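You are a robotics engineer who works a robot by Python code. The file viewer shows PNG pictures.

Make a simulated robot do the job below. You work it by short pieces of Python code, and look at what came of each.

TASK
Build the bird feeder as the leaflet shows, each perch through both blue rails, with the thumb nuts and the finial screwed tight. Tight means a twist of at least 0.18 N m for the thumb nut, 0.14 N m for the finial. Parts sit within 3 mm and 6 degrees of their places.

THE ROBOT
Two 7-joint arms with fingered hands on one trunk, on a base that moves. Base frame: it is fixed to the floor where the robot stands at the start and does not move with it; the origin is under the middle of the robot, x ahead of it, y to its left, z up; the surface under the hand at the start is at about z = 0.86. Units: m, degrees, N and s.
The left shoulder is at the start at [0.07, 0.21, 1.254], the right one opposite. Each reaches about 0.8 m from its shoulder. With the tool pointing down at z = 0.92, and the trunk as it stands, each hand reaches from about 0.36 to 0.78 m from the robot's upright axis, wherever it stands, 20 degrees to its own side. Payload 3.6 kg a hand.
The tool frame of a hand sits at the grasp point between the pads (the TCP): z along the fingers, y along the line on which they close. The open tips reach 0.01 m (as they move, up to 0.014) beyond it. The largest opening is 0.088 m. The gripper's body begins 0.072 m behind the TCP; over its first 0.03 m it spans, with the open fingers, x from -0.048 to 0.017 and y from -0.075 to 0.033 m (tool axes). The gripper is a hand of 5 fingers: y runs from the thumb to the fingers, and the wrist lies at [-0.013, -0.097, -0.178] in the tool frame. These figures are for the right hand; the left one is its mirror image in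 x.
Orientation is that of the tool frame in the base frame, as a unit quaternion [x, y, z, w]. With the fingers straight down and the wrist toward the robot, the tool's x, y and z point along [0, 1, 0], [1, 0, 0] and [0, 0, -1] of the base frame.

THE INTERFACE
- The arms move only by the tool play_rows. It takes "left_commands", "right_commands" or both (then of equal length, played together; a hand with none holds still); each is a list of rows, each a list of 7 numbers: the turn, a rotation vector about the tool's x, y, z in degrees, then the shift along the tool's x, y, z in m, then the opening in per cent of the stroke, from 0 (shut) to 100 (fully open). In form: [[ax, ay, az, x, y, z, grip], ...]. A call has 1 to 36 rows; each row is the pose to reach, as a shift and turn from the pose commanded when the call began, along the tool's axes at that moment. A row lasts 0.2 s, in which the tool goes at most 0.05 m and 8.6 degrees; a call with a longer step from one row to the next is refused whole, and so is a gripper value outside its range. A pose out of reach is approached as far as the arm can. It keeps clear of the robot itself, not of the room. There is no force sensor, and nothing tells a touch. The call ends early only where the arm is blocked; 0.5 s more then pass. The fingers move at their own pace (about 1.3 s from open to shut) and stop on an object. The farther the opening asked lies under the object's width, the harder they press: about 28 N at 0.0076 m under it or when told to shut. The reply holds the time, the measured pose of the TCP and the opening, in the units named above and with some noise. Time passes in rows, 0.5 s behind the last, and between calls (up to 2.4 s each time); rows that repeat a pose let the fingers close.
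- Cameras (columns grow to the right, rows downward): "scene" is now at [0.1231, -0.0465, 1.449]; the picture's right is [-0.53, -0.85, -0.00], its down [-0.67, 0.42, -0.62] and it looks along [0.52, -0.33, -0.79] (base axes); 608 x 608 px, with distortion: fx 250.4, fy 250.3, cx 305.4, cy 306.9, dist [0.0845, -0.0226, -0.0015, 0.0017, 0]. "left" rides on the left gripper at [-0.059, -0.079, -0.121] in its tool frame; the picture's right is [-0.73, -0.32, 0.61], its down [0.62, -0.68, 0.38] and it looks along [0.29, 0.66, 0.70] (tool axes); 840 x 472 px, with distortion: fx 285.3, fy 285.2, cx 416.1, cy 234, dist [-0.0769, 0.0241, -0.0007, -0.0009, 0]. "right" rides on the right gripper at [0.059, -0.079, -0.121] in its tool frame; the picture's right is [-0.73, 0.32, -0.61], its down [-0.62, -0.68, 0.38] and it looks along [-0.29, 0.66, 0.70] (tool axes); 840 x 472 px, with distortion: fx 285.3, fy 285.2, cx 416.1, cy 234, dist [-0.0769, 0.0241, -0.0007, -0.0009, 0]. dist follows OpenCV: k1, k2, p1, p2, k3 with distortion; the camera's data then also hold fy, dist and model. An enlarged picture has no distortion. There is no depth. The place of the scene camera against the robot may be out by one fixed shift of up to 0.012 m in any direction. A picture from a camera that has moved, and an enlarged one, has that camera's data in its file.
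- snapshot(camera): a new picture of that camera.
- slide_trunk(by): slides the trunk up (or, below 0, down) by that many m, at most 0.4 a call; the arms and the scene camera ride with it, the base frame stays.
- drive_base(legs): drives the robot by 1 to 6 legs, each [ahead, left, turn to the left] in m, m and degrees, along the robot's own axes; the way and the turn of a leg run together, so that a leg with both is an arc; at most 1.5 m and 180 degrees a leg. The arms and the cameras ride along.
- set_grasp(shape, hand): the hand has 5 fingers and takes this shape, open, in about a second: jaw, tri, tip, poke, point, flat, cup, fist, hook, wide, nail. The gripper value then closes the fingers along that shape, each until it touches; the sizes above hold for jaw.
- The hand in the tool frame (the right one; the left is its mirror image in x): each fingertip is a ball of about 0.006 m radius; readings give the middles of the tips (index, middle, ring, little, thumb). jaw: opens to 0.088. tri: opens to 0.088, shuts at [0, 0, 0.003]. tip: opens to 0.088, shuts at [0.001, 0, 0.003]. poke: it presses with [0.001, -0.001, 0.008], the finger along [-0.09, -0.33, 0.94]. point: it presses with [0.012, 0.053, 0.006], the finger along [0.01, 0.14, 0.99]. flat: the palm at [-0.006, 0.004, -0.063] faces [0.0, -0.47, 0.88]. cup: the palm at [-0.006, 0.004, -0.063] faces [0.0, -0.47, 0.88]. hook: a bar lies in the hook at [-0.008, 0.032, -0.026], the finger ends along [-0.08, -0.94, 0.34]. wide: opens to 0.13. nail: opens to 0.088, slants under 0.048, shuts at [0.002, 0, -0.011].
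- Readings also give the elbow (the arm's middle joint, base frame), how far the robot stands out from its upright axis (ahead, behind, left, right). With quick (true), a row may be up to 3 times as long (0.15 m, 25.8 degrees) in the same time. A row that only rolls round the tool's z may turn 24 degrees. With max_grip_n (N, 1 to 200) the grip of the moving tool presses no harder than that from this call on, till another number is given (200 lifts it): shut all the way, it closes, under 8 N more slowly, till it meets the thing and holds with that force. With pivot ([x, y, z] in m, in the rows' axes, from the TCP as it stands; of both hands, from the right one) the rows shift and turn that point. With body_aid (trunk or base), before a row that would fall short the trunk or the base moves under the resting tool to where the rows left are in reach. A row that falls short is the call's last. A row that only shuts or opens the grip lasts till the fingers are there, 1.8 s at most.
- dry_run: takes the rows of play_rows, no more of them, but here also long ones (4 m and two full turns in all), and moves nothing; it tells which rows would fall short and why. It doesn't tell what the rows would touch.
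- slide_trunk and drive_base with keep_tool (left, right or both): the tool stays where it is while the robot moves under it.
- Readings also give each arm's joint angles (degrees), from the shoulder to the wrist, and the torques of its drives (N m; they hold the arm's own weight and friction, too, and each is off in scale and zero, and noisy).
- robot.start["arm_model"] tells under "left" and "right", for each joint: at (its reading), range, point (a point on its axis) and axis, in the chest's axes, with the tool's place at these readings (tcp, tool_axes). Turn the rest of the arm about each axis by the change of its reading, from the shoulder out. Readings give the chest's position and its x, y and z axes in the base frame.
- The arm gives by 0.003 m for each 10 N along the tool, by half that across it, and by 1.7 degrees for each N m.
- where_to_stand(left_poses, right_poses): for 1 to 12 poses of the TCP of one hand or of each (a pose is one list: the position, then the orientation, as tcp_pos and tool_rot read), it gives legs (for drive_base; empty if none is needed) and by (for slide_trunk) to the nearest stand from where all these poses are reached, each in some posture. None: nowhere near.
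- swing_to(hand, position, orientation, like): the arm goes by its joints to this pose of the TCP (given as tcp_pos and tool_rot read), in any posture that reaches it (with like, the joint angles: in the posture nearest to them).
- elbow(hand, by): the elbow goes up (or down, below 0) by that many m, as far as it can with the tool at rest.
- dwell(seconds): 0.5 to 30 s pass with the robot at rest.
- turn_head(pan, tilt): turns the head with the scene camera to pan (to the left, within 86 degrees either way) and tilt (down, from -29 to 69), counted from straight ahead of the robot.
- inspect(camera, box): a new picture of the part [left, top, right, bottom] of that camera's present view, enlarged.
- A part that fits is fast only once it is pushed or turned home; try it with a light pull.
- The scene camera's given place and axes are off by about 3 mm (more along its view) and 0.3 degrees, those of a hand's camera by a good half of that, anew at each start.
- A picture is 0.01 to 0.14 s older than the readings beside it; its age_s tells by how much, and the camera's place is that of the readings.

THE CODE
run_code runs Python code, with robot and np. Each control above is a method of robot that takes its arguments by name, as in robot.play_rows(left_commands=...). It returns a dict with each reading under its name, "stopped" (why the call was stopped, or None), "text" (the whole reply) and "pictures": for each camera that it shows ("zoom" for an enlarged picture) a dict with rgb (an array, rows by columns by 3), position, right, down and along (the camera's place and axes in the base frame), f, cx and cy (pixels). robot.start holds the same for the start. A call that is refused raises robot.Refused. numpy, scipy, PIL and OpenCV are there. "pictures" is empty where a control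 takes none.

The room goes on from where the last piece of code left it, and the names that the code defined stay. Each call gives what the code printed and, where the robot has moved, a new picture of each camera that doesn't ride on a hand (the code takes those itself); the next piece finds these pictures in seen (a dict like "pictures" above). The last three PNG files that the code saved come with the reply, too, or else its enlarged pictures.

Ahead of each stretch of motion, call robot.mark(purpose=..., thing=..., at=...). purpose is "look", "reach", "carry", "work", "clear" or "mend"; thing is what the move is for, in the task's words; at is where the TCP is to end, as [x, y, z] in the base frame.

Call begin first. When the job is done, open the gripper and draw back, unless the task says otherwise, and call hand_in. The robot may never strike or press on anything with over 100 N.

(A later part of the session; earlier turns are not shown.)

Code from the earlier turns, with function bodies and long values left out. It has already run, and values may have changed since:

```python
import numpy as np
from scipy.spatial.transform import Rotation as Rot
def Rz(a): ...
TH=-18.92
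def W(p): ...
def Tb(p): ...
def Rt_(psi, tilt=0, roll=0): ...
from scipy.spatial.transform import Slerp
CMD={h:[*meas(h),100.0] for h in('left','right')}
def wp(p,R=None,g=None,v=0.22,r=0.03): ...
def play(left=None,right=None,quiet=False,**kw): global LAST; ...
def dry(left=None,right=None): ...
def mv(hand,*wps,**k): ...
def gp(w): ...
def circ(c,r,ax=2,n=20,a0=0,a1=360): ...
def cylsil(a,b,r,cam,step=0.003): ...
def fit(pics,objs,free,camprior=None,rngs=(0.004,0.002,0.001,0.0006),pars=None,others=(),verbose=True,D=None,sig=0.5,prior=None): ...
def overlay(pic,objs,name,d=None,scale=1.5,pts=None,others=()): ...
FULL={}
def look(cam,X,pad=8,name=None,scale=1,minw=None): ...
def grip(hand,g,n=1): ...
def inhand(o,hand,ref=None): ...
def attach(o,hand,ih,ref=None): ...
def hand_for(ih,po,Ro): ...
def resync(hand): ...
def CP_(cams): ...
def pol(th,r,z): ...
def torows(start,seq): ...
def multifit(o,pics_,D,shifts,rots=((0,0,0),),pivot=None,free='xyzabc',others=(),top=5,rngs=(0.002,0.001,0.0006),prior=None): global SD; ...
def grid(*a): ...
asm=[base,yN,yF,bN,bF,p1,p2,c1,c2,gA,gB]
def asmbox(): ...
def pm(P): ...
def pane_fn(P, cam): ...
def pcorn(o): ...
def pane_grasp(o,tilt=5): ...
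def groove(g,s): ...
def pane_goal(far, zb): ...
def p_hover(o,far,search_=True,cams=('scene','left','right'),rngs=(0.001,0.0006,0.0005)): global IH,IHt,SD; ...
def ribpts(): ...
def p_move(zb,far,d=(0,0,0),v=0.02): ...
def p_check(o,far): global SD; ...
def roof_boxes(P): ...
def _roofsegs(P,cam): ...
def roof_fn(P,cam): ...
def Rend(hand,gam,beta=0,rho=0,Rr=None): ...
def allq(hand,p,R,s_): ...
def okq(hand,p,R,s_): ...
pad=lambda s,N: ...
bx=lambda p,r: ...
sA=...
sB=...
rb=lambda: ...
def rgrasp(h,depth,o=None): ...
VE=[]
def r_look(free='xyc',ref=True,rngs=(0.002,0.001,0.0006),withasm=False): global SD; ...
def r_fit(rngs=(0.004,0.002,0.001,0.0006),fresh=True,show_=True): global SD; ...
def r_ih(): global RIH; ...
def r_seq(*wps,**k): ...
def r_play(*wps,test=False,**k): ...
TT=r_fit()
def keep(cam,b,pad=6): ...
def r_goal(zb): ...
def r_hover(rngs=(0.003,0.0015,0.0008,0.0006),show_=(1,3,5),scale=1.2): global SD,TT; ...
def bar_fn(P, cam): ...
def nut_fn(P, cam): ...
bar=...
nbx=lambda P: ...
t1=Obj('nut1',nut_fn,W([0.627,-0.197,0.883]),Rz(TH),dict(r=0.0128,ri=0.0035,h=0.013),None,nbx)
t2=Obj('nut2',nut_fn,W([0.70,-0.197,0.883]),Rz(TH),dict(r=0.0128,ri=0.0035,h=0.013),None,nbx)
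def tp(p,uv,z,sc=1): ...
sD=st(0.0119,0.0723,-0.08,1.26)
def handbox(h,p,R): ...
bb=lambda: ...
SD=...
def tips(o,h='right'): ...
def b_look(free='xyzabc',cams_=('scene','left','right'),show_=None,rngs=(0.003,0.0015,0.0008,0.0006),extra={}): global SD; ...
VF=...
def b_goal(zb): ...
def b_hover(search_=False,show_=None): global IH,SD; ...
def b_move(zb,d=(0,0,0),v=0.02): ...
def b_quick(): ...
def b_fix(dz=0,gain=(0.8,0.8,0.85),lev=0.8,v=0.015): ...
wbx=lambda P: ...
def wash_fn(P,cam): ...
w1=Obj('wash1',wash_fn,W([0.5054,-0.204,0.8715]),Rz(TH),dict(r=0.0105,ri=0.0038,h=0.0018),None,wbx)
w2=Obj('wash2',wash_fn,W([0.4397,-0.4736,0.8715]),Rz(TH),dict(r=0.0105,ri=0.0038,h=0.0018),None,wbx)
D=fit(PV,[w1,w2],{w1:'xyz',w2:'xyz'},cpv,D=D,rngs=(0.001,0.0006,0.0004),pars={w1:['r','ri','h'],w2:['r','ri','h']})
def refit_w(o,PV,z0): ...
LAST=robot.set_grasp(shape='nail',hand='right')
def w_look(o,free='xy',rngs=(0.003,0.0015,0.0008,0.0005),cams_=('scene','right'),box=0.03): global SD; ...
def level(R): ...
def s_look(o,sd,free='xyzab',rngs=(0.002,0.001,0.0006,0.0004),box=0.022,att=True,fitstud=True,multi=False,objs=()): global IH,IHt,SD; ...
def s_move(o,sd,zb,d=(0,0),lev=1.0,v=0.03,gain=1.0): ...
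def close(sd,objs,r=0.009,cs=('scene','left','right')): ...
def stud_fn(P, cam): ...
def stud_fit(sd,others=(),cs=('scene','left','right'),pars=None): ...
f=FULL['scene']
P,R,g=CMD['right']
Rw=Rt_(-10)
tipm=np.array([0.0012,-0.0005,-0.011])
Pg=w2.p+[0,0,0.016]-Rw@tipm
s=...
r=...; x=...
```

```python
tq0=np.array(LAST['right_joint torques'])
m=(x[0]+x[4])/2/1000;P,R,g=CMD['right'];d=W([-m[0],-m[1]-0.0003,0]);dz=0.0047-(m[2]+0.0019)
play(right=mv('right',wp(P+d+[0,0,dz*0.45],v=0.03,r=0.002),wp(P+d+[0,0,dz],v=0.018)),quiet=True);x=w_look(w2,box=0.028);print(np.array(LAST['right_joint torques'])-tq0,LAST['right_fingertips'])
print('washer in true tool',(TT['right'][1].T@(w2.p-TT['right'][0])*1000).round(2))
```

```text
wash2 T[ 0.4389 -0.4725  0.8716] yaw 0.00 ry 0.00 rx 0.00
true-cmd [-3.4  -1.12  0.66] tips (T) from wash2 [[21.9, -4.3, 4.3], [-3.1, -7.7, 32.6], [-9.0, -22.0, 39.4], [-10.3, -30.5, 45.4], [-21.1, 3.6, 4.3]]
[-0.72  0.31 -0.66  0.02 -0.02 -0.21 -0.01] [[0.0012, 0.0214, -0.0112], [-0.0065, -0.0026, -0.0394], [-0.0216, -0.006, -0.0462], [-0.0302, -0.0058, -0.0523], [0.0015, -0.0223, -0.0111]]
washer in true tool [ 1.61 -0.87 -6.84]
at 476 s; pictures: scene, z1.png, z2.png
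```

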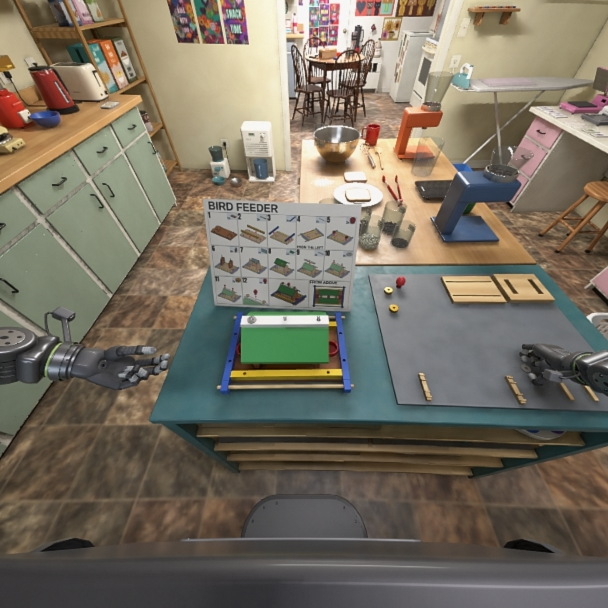

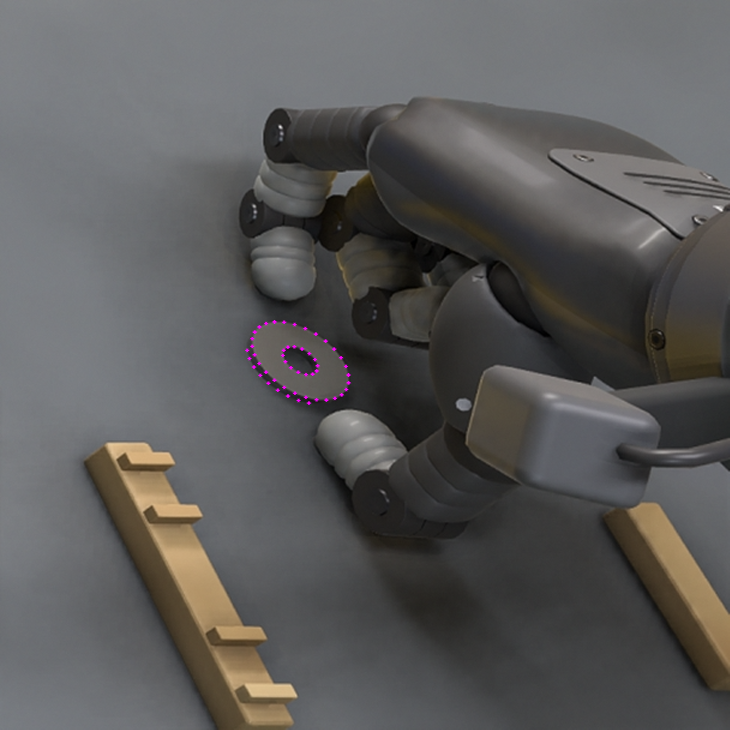

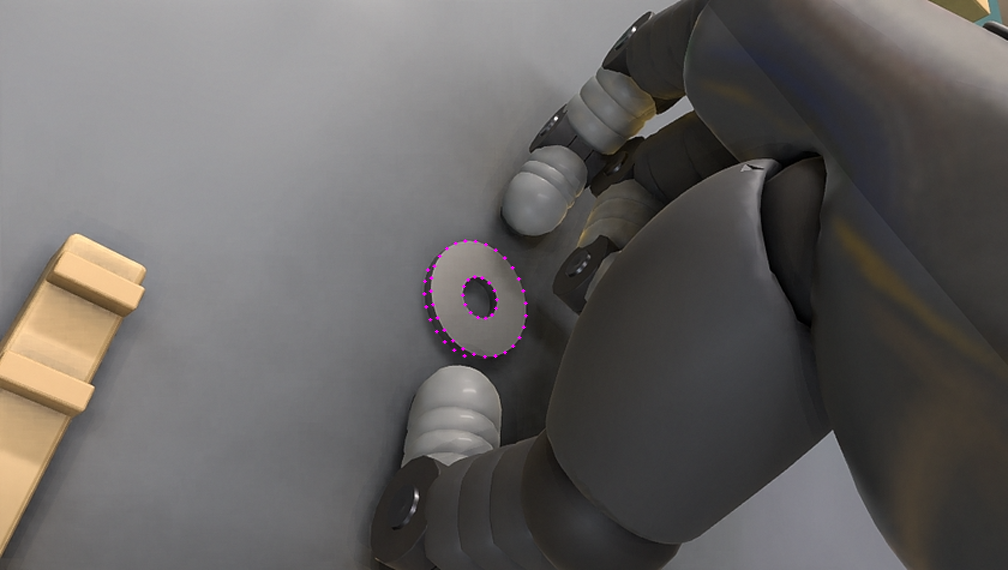

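```python
r=play(right=grip('right',0,1),max_grip_n=5);print(LAST['right_fingertips'])
x=w_look(w2,free='xyzab',box=0.022);IH=inhand(w2,'right');IHt=inhand(w2,'right',ref=TT['right'])
if 0.012<LAST['right_opening']<0.022:
    robot.mark(purpose="carry",thing="washer",at=[float(x) for x in sB.p+[0,0,-0.018]])
    P,R,g=CMD['right'];r=play(right=mv('right',wp(P+[0,0,0.04],v=0.04)));print(LAST['right_fingertips'])
    attach(w2,'right',IH);x=w_look(w2,free='xyzab',box=0.022);IH=inhand(w2,'right');IHt=inhand(w2,'right',ref=TT['right'])
```

```text
t 477.2 stopped: None
  right T [ 0.4403 -0.4751  0.8649] err mm [-2.5 -2.   0.8] deg [0.16 0.01 0.  ] open 0.0186 q [77.2, 85.2, -118.6, 85.6, 67.1, -13.2, 32.4] tq [7.6, 4.37, 2.93, -0.41, 0.04, 0.04, -0.1]
[[0.0022, 0.0124, -0.0112], [-0.0065, -0.0026, -0.0394], [-0.0216, -0.006, -0.0462], [-0.0302, -0.0058, -0.0523], [0.0022, -0.0161, -0.0111]]
wash2 T[ 0.4386 -0.4721  0.8719] yaw 0.02 ry -0.27 rx 0.52
true-cmd [-3.19 -1.2   0.43] tips (T) from wash2 [[13.7, -2.2, 3.8], [-2.6, -8.2, 32.0], [-8.5, -22.5, 38.8], [-9.8, -31.0, 44.9], [-14.4, 2.8, 3.7]]
wash2 in hand [ 0.2 -4.4 -7.8] [10.02 -0.27  0.52]
wash2 in hand [ 2.  -1.5 -7.4] [10.   -0.36  0.46]
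t 479.0 stopped: None
  right T [ 0.4425 -0.4732  0.9032] err mm [-0.3 -0.1 -0.9] deg [0.16 0.01 0.1 ] open 0.0129 q [80.9, 90.1, -114.4, 90.8, 71.8, -20.9, 25.0] tq [8.19, 3.78, 4.01, -0.53, -0.03, 0.25, -0.03]
[[0.0028, 0.0108, -0.0104], [-0.007, -0.0019, -0.0476], [-0.0206, -0.0055, -0.0531], [-0.0308, -0.0047, -0.0581], [0.0017, -0.0145, -0.0115]]
wash2 T[ 0.4384 -0.4709  0.9099] yaw -0.57 ry 3.59 rx -7.08
true-cmd [-2.38 -1.09 -0.39] tips (T) from wash2 [[13.2, -2.4, 4.2], [-0.9, -9.9, 41.4], [-6.8, -22.7, 46.9], [-7.7, -32.9, 51.9], [-11.9, 0.8, 5.3]]
wash2 in hand [ 1.4 -4.8 -5.8] [ 9.43  3.59 -7.08]
wash2 in hand [ 2.9 -2.6 -6.2] [ 9.26  3.55 -7.11]
at 479 s; pictures: scene, z1.png, z2.png
```

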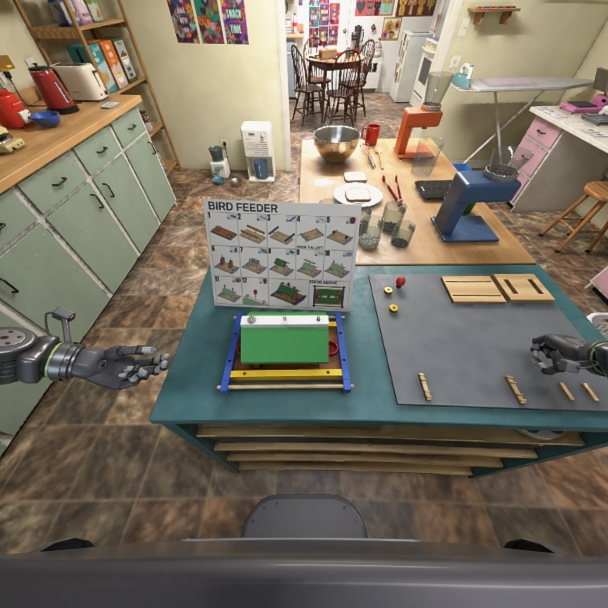

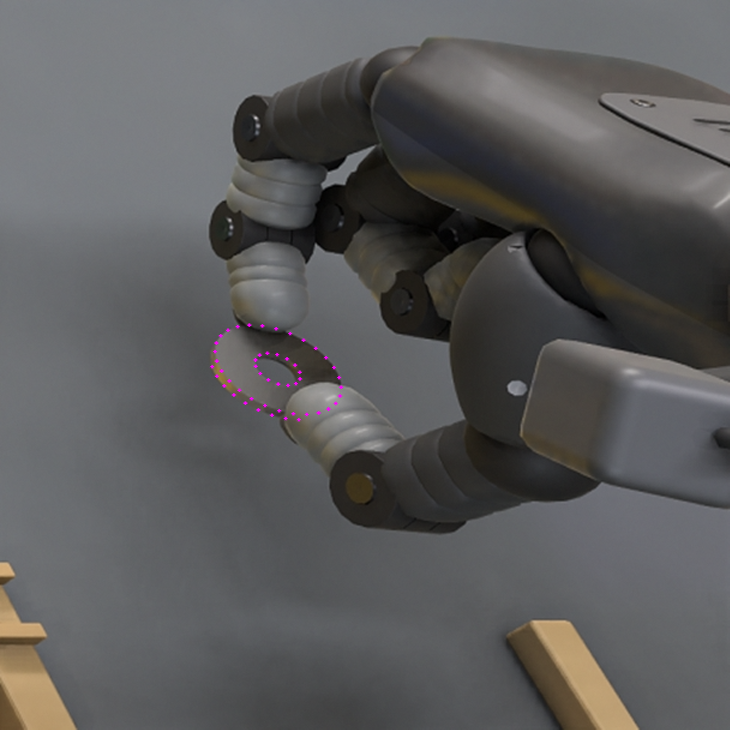

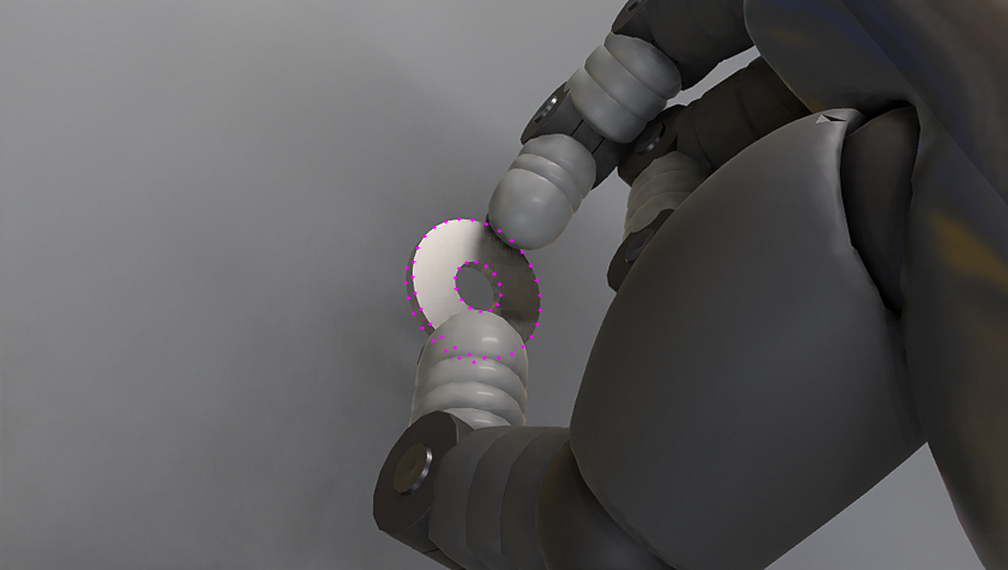

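```python
P,R,g=CMD['right'];Pg,Rh=hand_for(IH,sB.p+W([-0.0005,-0.001,0.011]),Rz(45)@level(w2.R))
s=mv('right',wp(W([0.50,-0.20,1.05]),Slerp([0,1],Rot.from_matrix([R,Rh]))(0.6).as_matrix(),v=0.17,r=0.09),wp(Pg+[0,0,0.018],Rh,v=0.16,r=0.015),wp(Pg,v=0.05),acc=0.35)
r=dry(right=s);print(len(s),[Tb(p).round(3).tolist() for p,_,_ in s[::2]])
if 'every row is in reach' in r['text']: r=play(right=s);print(LAST['right_fingertips']);e=s_look(w2,sB,multi=True)
```

```text
every row is in reach
right fingertips at the last pose, as now bent (base frame): [[0.482, -0.117, 1.043], [0.472, -0.135, 1.079], [0.473, -0.15, 1.082], [0.475, -0.16, 1.085], [0.457, -0.125, 1.044]]
20 [[0.444, -0.465, 0.908], [0.455, -0.417, 0.934], [0.467, -0.358, 0.966], [0.479, -0.299, 0.997], [0.49, -0.239, 1.026], [0.496, -0.175, 1.044], [0.495, -0.112, 1.05], [0.492, -0.048, 1.05], [0.489, 0.014, 1.051], [0.487, 0.038, 1.04]]
t 483.6 stopped: None
  right T [0.4861 0.0381 1.0325] err mm [-1.1 -0.3 -0.2] deg [-0.28 -0.06 -0.19] open 0.0123 q [92.0, 42.1, -102.7, 118.6, 58.0, -47.6, 57.1] tq [16.71, -0.21, 4.44, 0.12, -0.24, 0.28, 0.08]
[[0.0028, 0.0108, -0.0104], [-0.007, -0.0019, -0.0476], [-0.0214, -0.0045, -0.0538], [-0.0308, -0.0047, -0.0581], [0.0011, -0.0146, -0.0109]]
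wash2 T[0.4817 0.0386 1.0382] yaw 44.46 ry -2.69 rx -5.64 scores [113, 113, 113, 112, 112]
wash2 T[0.4818 0.0386 1.0381] yaw 44.46 ry -2.59 rx -5.56
wash2 in hand [ 4.  -4.1 -5.1] [  9.56   0.99 -12.64]
ERR bottom centre - stud tip [-1.22  1.48  8.79] tilt 6.1 true-cmd [-0.96 -0.01 -0.53]
at 484 s; pictures: scene, z1.png, z2.png, z3.png
```

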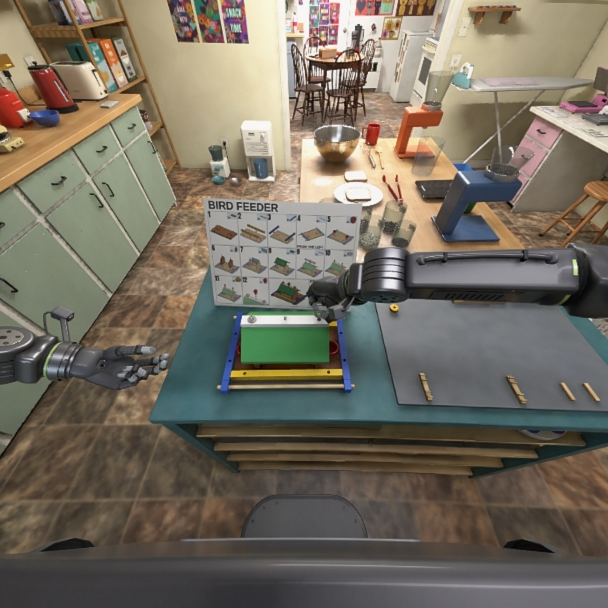

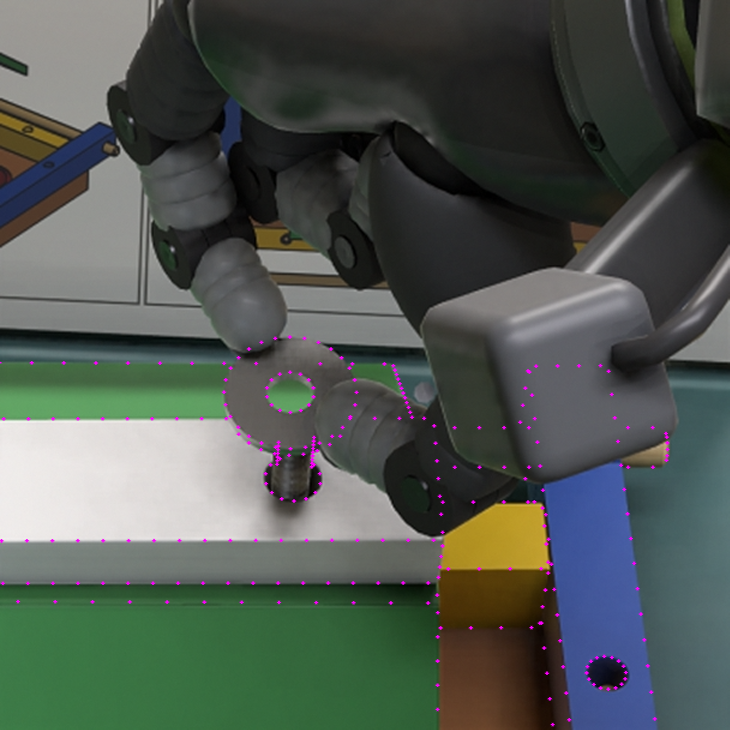

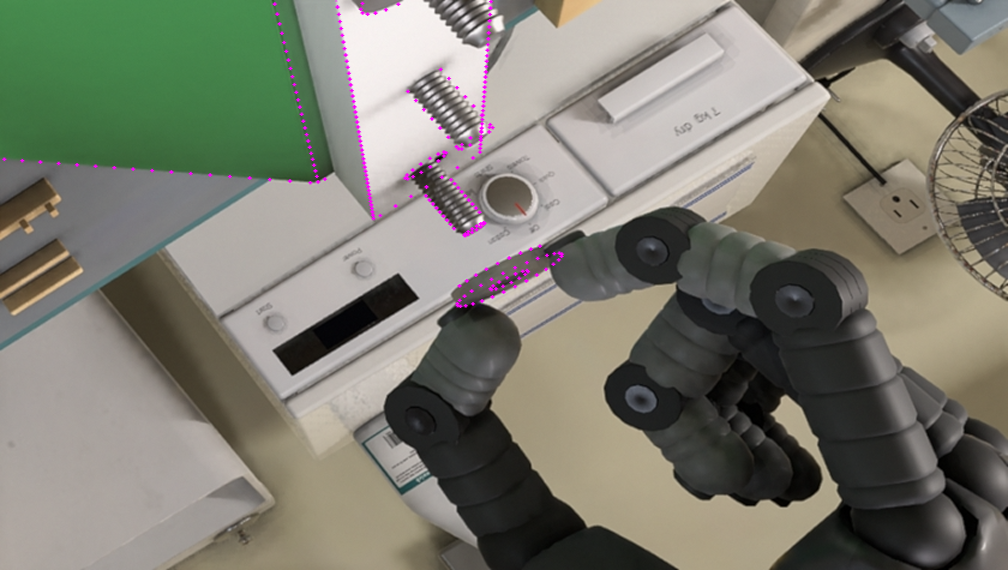

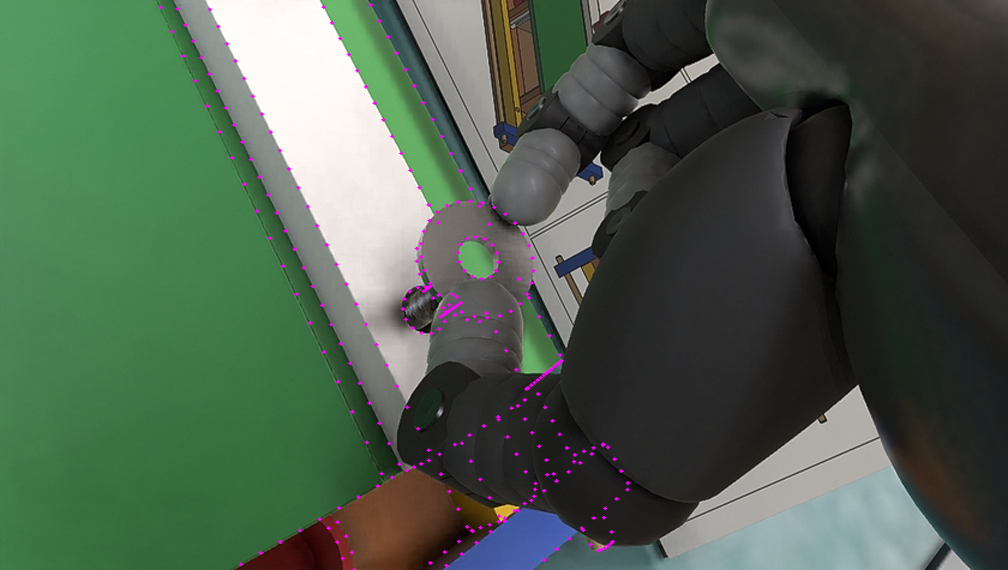

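```python
sB.p[2]=1.0279;stud_fit(sB,others=[w2],cs=('scene','left'));sB.p[2]=1.0278
s_move(w2,sB,0.0012,gain=0.9);e=s_look(w2,sB);CL=close(sB,[w2])
```

```text
studB T[0.4831 0.0371 1.0278] yaw 0.00 ry 0.00 rx 0.00 {'r': 0.0027, 'rt': 0.0021, 'L': 0.01}
3 rows None
wash2 T[0.4826 0.0372 1.0304] yaw 44.34 ry -0.60 rx 0.07
wash2 in hand [ 4.1 -4.4 -4.6] [  9.69   0.4  -12.57]
ERR bottom centre - stud tip [-0.48  0.16  0.72] tilt 0.6 true-cmd [-1.3   0.05 -0.87]
at 485 s; pictures: scene, z1.png, z2.png, z3.png
```

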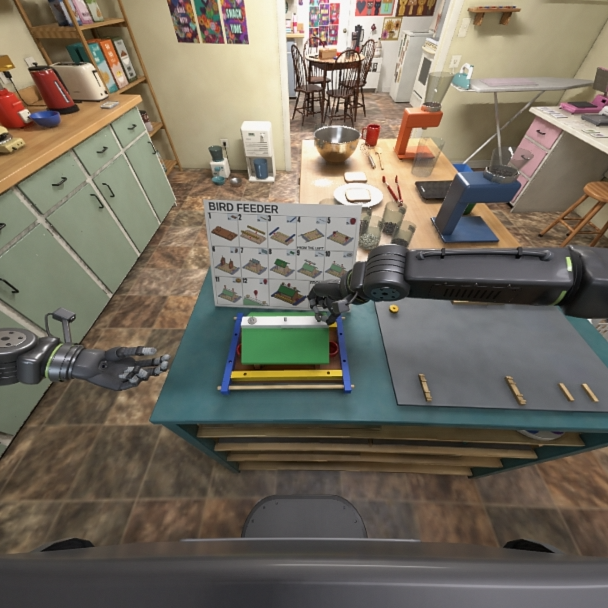

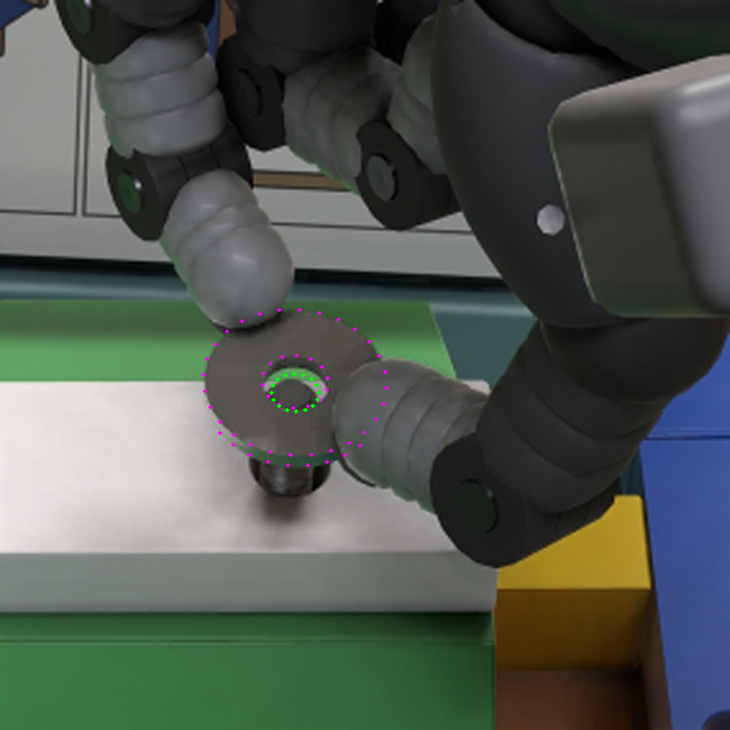

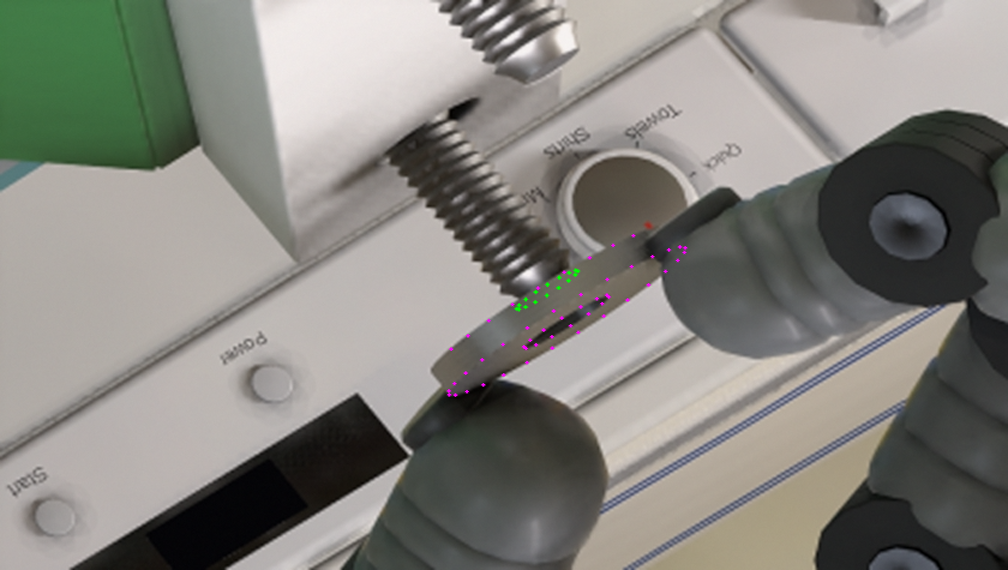

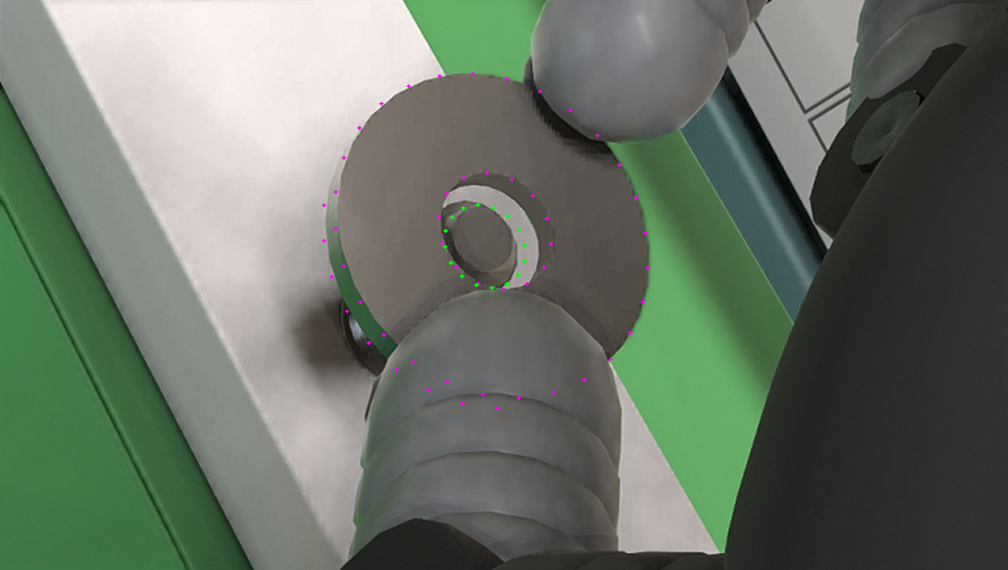

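```python
P,R,g=CMD['right'];r=play(right=mv('right',wp(P+W([0.0005,0.0,-0.0005]),v=0.01,r=0.0003),wp(P+W([0.0005,0.0,-0.005]),v=0.015)),quiet=True);e=s_look(w2,sB)
```

```text
wash2 T[0.483  0.0372 1.0265] yaw 44.37 ry -0.45 rx -0.12
wash2 in hand [ 4.3 -4.5 -5.6] [  9.69   0.56 -12.76]
ERR bottom centre - stud tip [-0.06  0.09 -3.21] tilt 0.5 true-cmd [-1.42 -0.    0.17]
at 486 s; pictures: scene, z1.png, z2.png, z3.png
```

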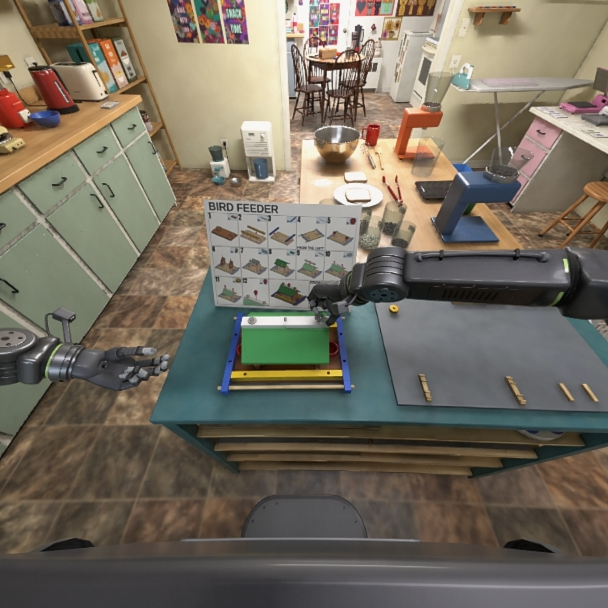

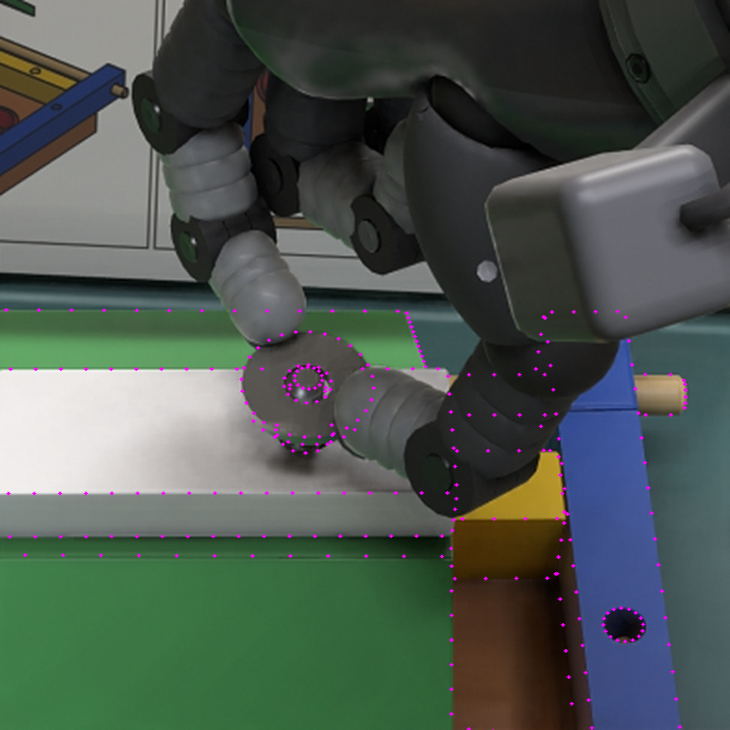

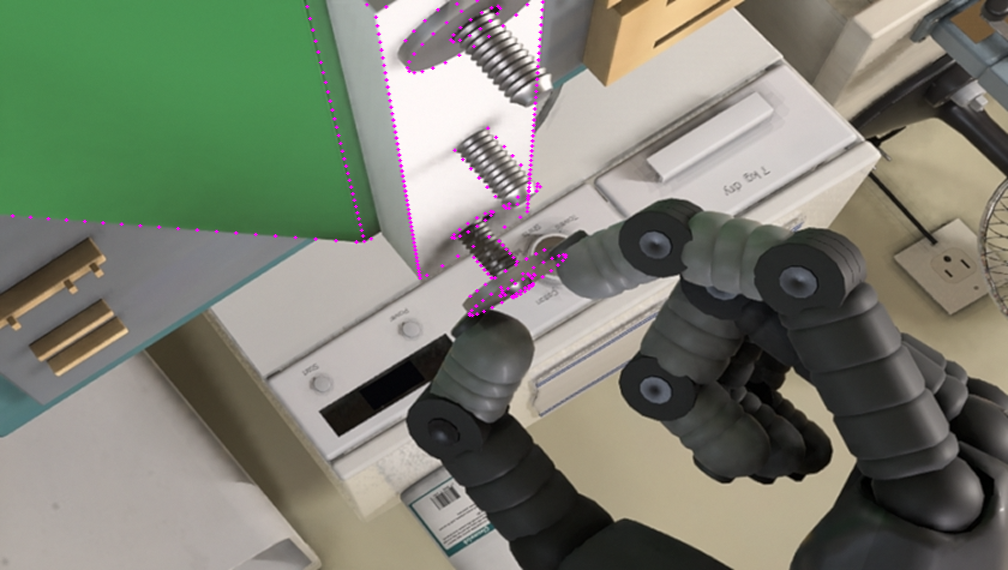

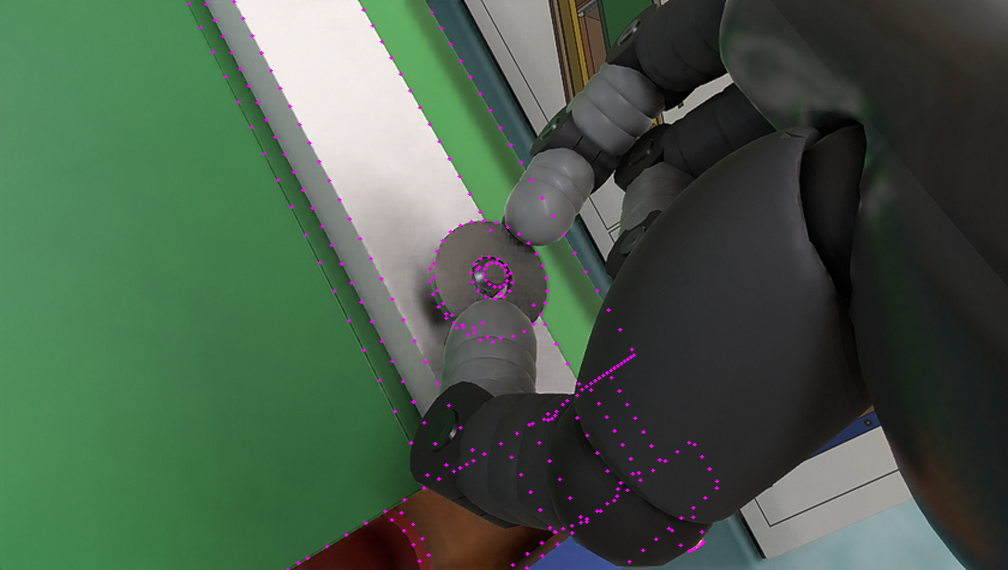

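```python
P,R,g=CMD['right'];r=play(right=mv('right',wp(P+W([0,0,-0.0085]),v=0.02)),quiet=True)
robot.mark(purpose="clear",thing="washer",at=[float(x) for x in CMD['right'][0]+[0,0,0.04]])
r=play(right=grip('right',gp(0.031),1),quiet=True);print(LAST['right_opening'])
w2.p=np.r_[sB.p[:2],bar.p[2]+0.0022];w2.R=Rz(TH);e=s_look(w2,sB,att=False);stud_fit(sB)
```

```text
0.0307
wash2 T[0.4826 0.037  1.0158] yaw 0.00 ry 0.24 rx -0.36
ERR bottom centre - stud tip [ -0.46  -0.09 -13.87] tilt 0.4 true-cmd [-1.81  0.08  0.04]
studB T[0.4832 0.0372 1.0279] yaw 0.00 ry 0.00 rx 0.00 {'r': 0.0027, 'rt': 0.0021, 'L': 0.01}
at 488 s; pictures: scene, z1.png, z2.png, z3.png
```

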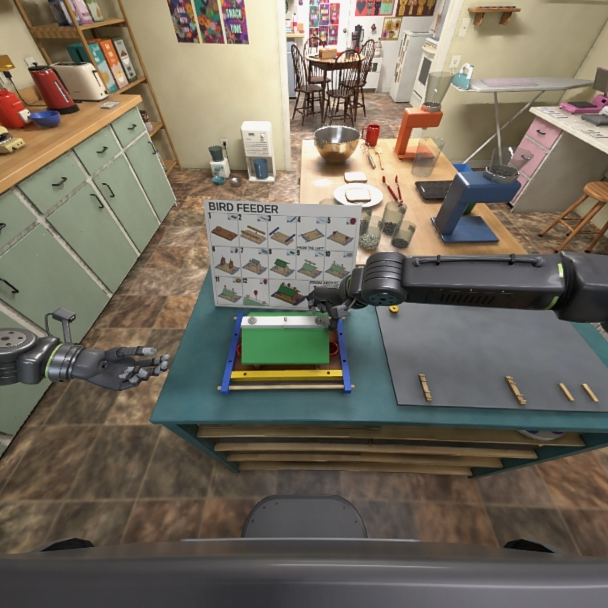

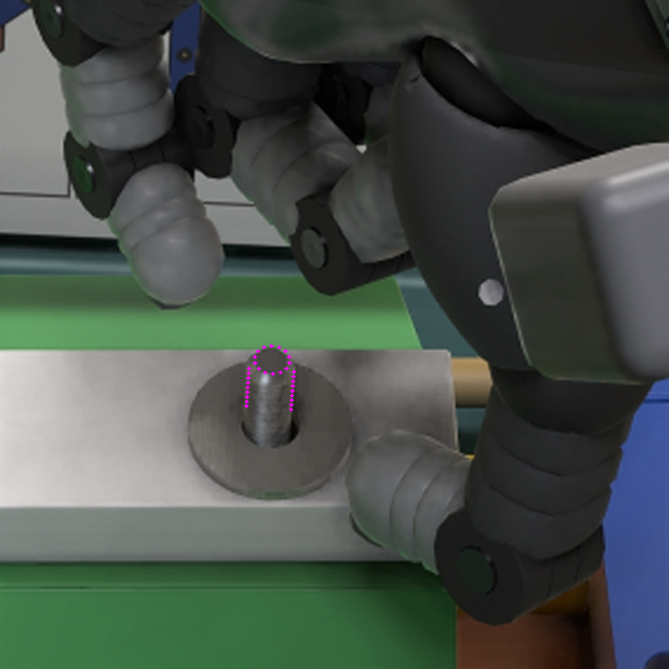

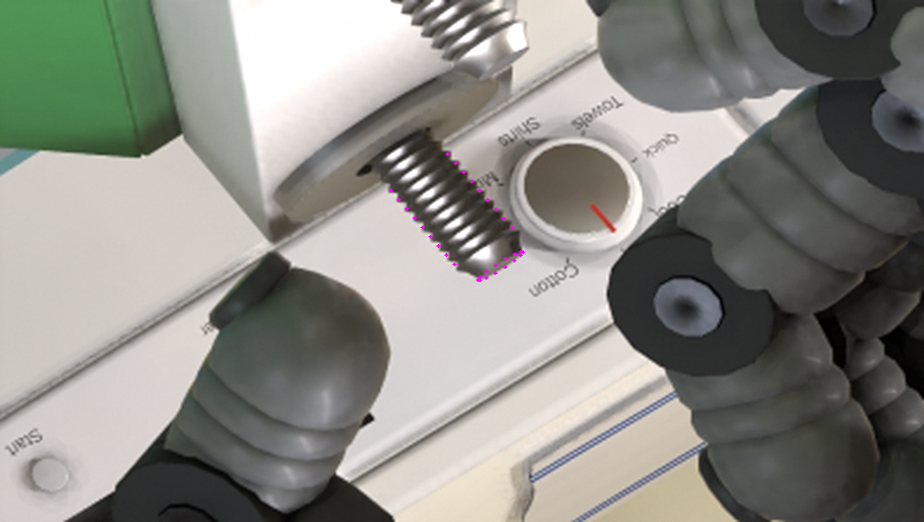

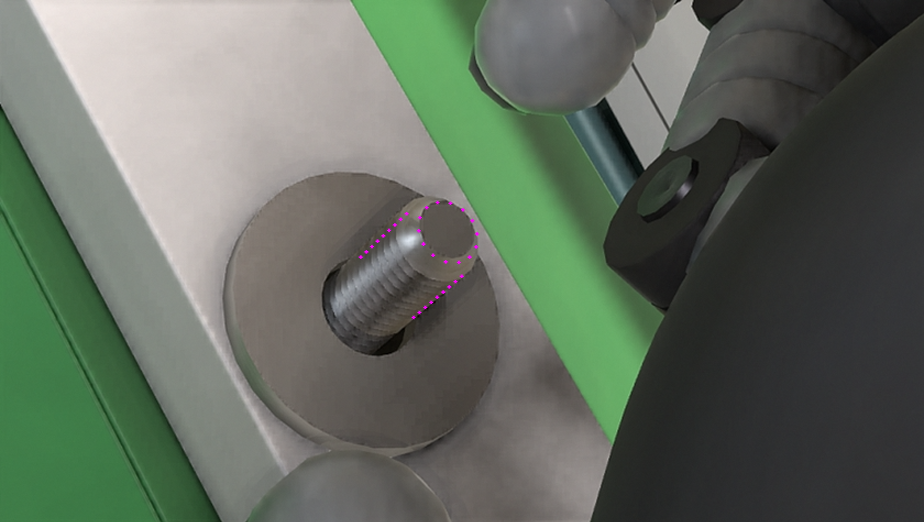

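```python
asm.append(w2)
def nut_fn(P,cam): # origin: middle of the top face; corners at 15+30k deg, so flats face x and y
    a=np.radians(15+30*np.arange(13));V=np.stack([np.cos(a),np.sin(a),0*a],1);R_=P['r'];o=[];d=cam/np.linalg.norm(cam)
    vis=[(np.array([np.cos(b),np.sin(b),0])@(cam-0.0125*np.array([np.cos(b),np.sin(b),0])))/np.linalg.norm(cam) for b in np.radians(30+30*np.arange(12))]
    def add(A,B,n):
        s=np.linspace(0.15,0.85,n)[:,None];o.append((A+s*(B-A),np.tile((B-A)/np.linalg.norm(B-A),(n,1))))
    for i in range(12):
        if vis[i]<0 or P.get('top',1) : add(V[i]*(R_ if vis[i]<0 else R_-P['c'])+[0,0,-P['c'] if vis[i]<0 else 0],V[i+1]*(R_ if vis[i]<0 else R_-P['c'])+[0,0,-P['c'] if vis[i]<0 else 0],4)
        if vis[i]>0.1: add(V[i]*R_+[0,0,-P['h']],V[i+1]*R_+[0,0,-P['h']],4)
        if vis[i]*vis[i-1]<0 and abs(d[2])<0.93: add(V[i]*R_,V[i]*R_+[0,0,-P['h']],5)
    if d[2]>0.25: o.append(circ([0,0,0],P['ri'],n=14))
    return o
for o,p in((t1,[0.6264,-0.199,0.883]),(t2,[0.70,-0.1986,0.883])): o.fn=nut_fn;o.par=dict(r=0.0130,ri=0.0034,h=0.009,c=0.0002,H=0.0133);o.p=W(p);o.R=Rz(TH)
PV=[(VF[1],'a'),(VF[0],'a'),(VF[3],'b'),(VF[2],'b'),(VF[4],'c'),(VF[5],'d'),(VE[3],'e')];D0={g:np.zeros(6) for p,g in PV}
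for o in(t1,t2): multifit(o,PV[:5],D0,grid([-0.001,0,0.001],[-0.001,0,0.001],[0]),grid([0],[0],[-12,-6,0,6,12]),free='xyzc')
cpv={g:(0.0007,0.1) for p,g in PV}
D=fit(PV[:5],[t1,t2],{t1:'xyzc',t2:'xyzc'},cpv,rngs=(0.001,0.0006,0.0004),pars={t1:['r','ri','h'],t2:['r','ri','h']})
for j,i in enumerate((2,3,5)): overlay(PV[i][0],[t1,t2],f'z{j+1}.png',D.get(PV[i][1]),scale=1.3)
```

```text
nut1 T[ 0.6258 -0.1988  0.8831] yaw -20.59 ry 0.00 rx 0.00 scores [270, 271, 273, 271, 249]
nut2 T[ 0.6992 -0.1987  0.8835] yaw -13.21 ry 0.00 rx 0.00 scores [244, 247, 243, 240, 226]
Traceback (most recent call last):
  File "code260", line 17, in <module>
    D=fit(PV[:5],[t1,t2],{t1:'xyzc',t2:'xyzc'},cpv,rngs=(0.001,0.0006,0.0004),pars={t1:['r','ri','h'],t2:['r','ri','h']})
  File "code17", line 124, in fit
    a0,b0=rs(x);f0=np.r_[a0,b0];J=np.stack([(np.concatenate(rs(x+1e-6*e))-f0)/1e-6 for e in np.eye(len(var))],1)
          ~~^^^
  File "code17", line 111, in rs
    po,dp,dc=unpack(x);out=[];pr_=[]
             ~~~~~~^^^
  File "code17", line 108, in unpack
    else: dc[a][b]+=v
          ~~^^^
KeyError: 'd'
at 488 s; pictures: none, as the robot has not moved
```

```python
PV=PV[:6];cpv={g:(0.0007,0.1) for p,g in PV}
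D=fit(PV,[t1,t2],{t1:'xyzc',t2:'xyzc'},cpv,rngs=(0.001,0.0006,0.0004),pars={t1:['r','ri','h'],t2:['r','ri','h']})
for j,i in enumerate((2,3,5)): overlay(PV[i][0],[t1,t2],f'z{j+1}.png',D.get(PV[i][1]),scale=1.3)
```

```text
a nut1 74 / 74 med px 0.60;   a nut2 6 / 92 med px 0.13;   a nut1 35 / 74 med px 0.53;   a nut2 91 / 92 med px 0.51;   b nut1 78 / 78 med px 0.52;   b nut2 40 / 92 med px 0.56;   b nut1 45 / 78 med px 0.46;   b nut2 91 / 92 med px 0.52;   c nut1 90 / 92 med px 0.43;   c nut2 96 / 96 med px 0.30;   d nut1 55 / 92 med px 0.25;   d nut2 65 / 92 med px 0.36;
nut1 T[ 0.6258 -0.1989  0.8835] yaw -21.37 ry 0.00 rx 0.00 {'r': np.float64(0.01282), 'ri': np.float64(0.00341), 'h': np.float64(0.01038)}
nut2 T[ 0.6996 -0.1988  0.8836] yaw -13.32 ry 0.00 rx 0.00 {'r': np.float64(0.01272), 'ri': np.float64(0.00345), 'h': np.float64(0.01031)}
  cam a [ 0.05 -0.06 -0.19] [-0.01  -0.038  0.012]
  cam b [-0.15  0.01  0.24] [ 0.006 -0.012  0.01 ]
  cam c [0.05 0.01 0.  ] [ 0.001 -0.011 -0.013]
  cam d [ 0.05  0.05 -0.05] [-0.002  0.009  0.013]
  sd [0.17 0.16 0.19 3.59 0.2  0.17 0.2  6.07 0.01 0.01 0.05 0.02]
at 488 s; pictures: z1.png, z2.png, z3.png
```

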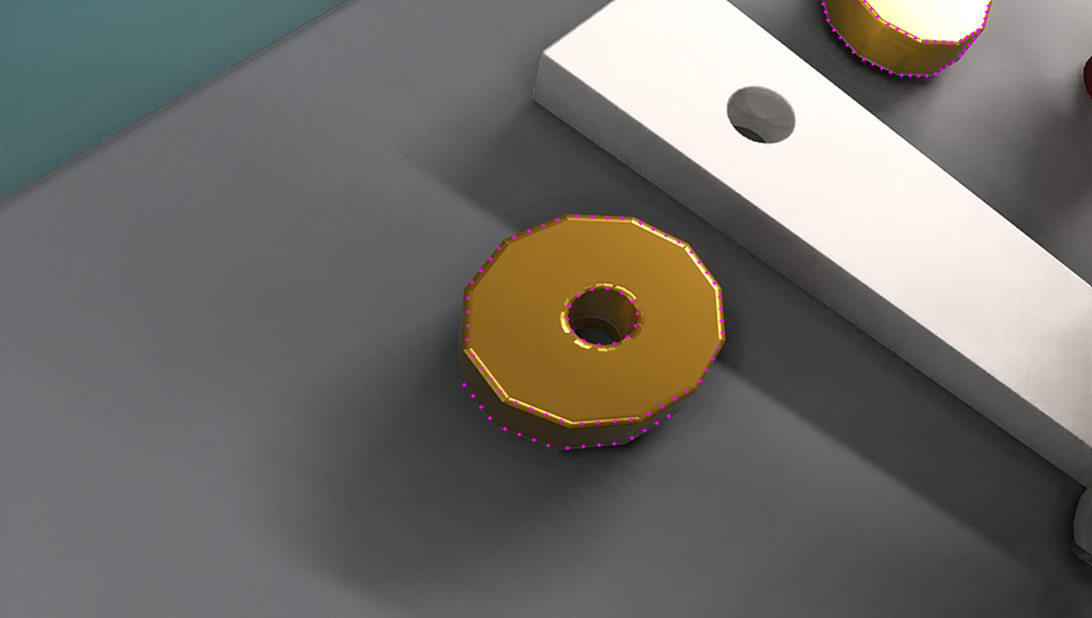

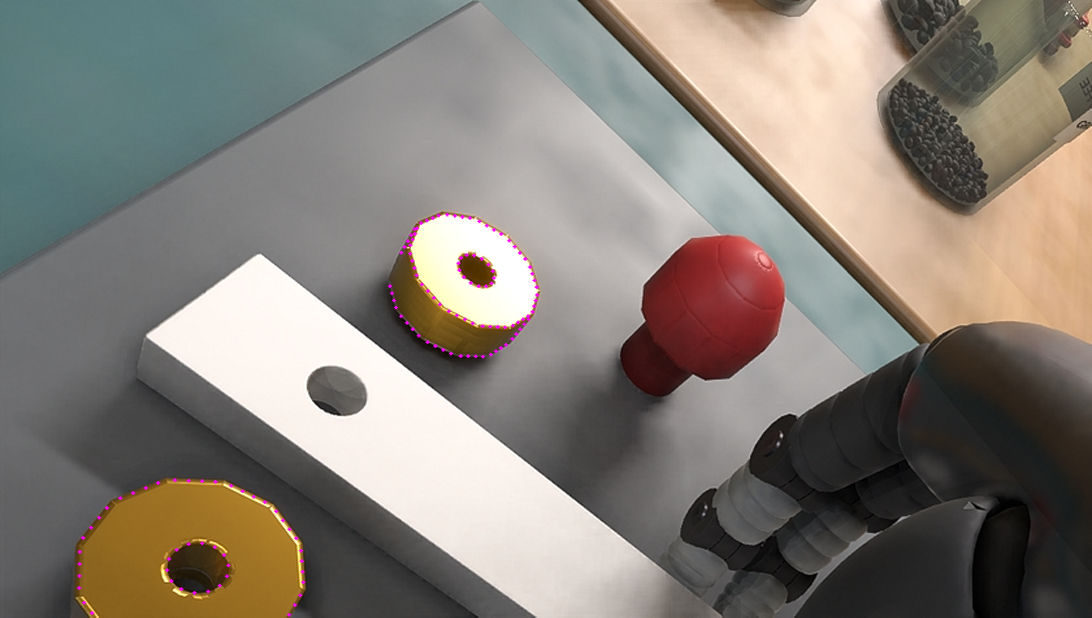

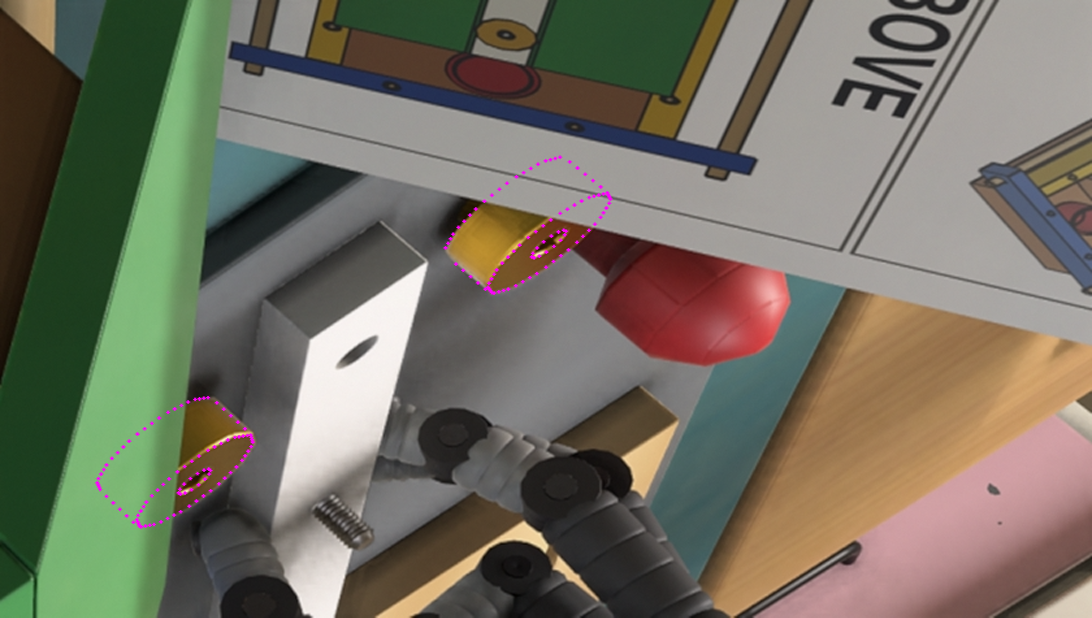

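```python
for o in(t1,t2): o.par=dict(r=0.0128,ri=0.0034,h=0.0104,c=0.0002,H=0.0139)
print(LAST["right joints allow a turn about the tool's z of"],LAST['right_joint angles'])
for nm,sd in(('A',sA),('C',bar),('B',sB)):
    print(nm)
    for ps in (-60,-45,-30,-15,0,30,60,90,120,135,150,165):
        q,m=okq('right',np.r_[sd.p[:2],1.032],Rt_(ps),sD);print('  ',ps,None if q is None else q.round(0).tolist(),round(m))
```

```text
[140.0, -100.0] [89.7, 41.9, -104.0, 114.2, 64.4, -43.0, 52.5]
A
   -60 None -1
   -45 [114.0, -22.0, -126.0, 77.0, 99.0, -80.0, 136.0] 0
   -30 [114.0, -17.0, -123.0, 85.0, 88.0, -76.0, 130.0] 5
   -15 [113.0, -12.0, -121.0, 92.0, 78.0, -71.0, 122.0] 10
   0 [113.0, -7.0, -121.0, 97.0, 70.0, -64.0, 113.0] 16
   30 [104.0, 6.0, -114.0, 102.0, 60.0, -53.0, 82.0] 28
   60 [93.0, 14.0, -103.0, 98.0, 72.0, -45.0, 33.0] 36
   90 [93.0, 12.0, -104.0, 86.0, 109.0, -43.0, -25.0] 35
   120 [95.0, 4.0, -108.0, 68.0, 137.0, -59.0, -72.0] 22
   135 [98.0, -4.0, -116.0, 58.0, 151.0, -69.0, -92.0] 12
   150 [100.0, -13.0, -128.0, 46.0, 164.0, -80.0, -111.0] 0
   165 None -1
C
   -60 [120.0, -17.0, -134.0, 86.0, 109.0, -77.0, 146.0] 4
   -45 [121.0, -14.0, -132.0, 94.0, 98.0, -72.0, 140.0] 9
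   -30 [122.0, -9.0, -131.0, 100.0, 87.0, -67.0, 134.0] 14
   -15 [121.0, -4.0, -129.0, 106.0, 76.0, -62.0, 127.0] 18
   0 [117.0, 4.0, -126.0, 110.0, 65.0, -60.0, 116.0] 21
   30 [105.0, 19.0, -116.0, 112.0, 56.0, -52.0, 80.0] 29
   60 [95.0, 27.0, -105.0, 107.0, 74.0, -42.0, 28.0] 37
   90 [97.0, 24.0, -109.0, 95.0, 115.0, -40.0, -32.0] 38
   120 [97.0, 16.0, -111.0, 79.0, 138.0, -59.0, -76.0] 22
   135 [100.0, 9.0, -117.0, 71.0, 149.0, -68.0, -94.0] 13
   150 [103.0, 1.0, -127.0, 63.0, 159.0, -76.0, -112.0] 5
   165 None -1
B
   -60 [124.0, -7.0, -137.0, 100.0, 103.0, -72.0, 149.0] 9
   -45 [125.0, -4.0, -137.0, 107.0, 92.0, -67.0, 143.0] 10
   -30 [123.0, 4.0, -133.0, 112.0, 78.0, -67.0, 137.0] 14
   -15 [121.0, 10.0, -132.0, 117.0, 67.0, -64.0, 127.0] 15
   0 [115.0, 20.0, -127.0, 120.0, 57.0, -63.0, 112.0] 18
   30 [96.0, 37.0, -107.0, 120.0, 53.0, -57.0, 67.0] 24
   60 [86.0, 42.0, -94.0, 113.0, 75.0, -48.0, 15.0] 31
   90 [97.0, 37.0, -108.0, 101.0, 116.0, -44.0, -40.0] 37
   120 [100.0, 27.0, -115.0, 86.0, 140.0, -60.0, -82.0] 21
   135 [104.0, 20.0, -122.0, 79.0, 149.0, -68.0, -100.0] 13
   150 [106.0, 13.0, -129.0, 73.0, 156.0, -76.0, -116.0] 5
   165 None -1
at 488 s; pictures: none, as the robot has not moved
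```

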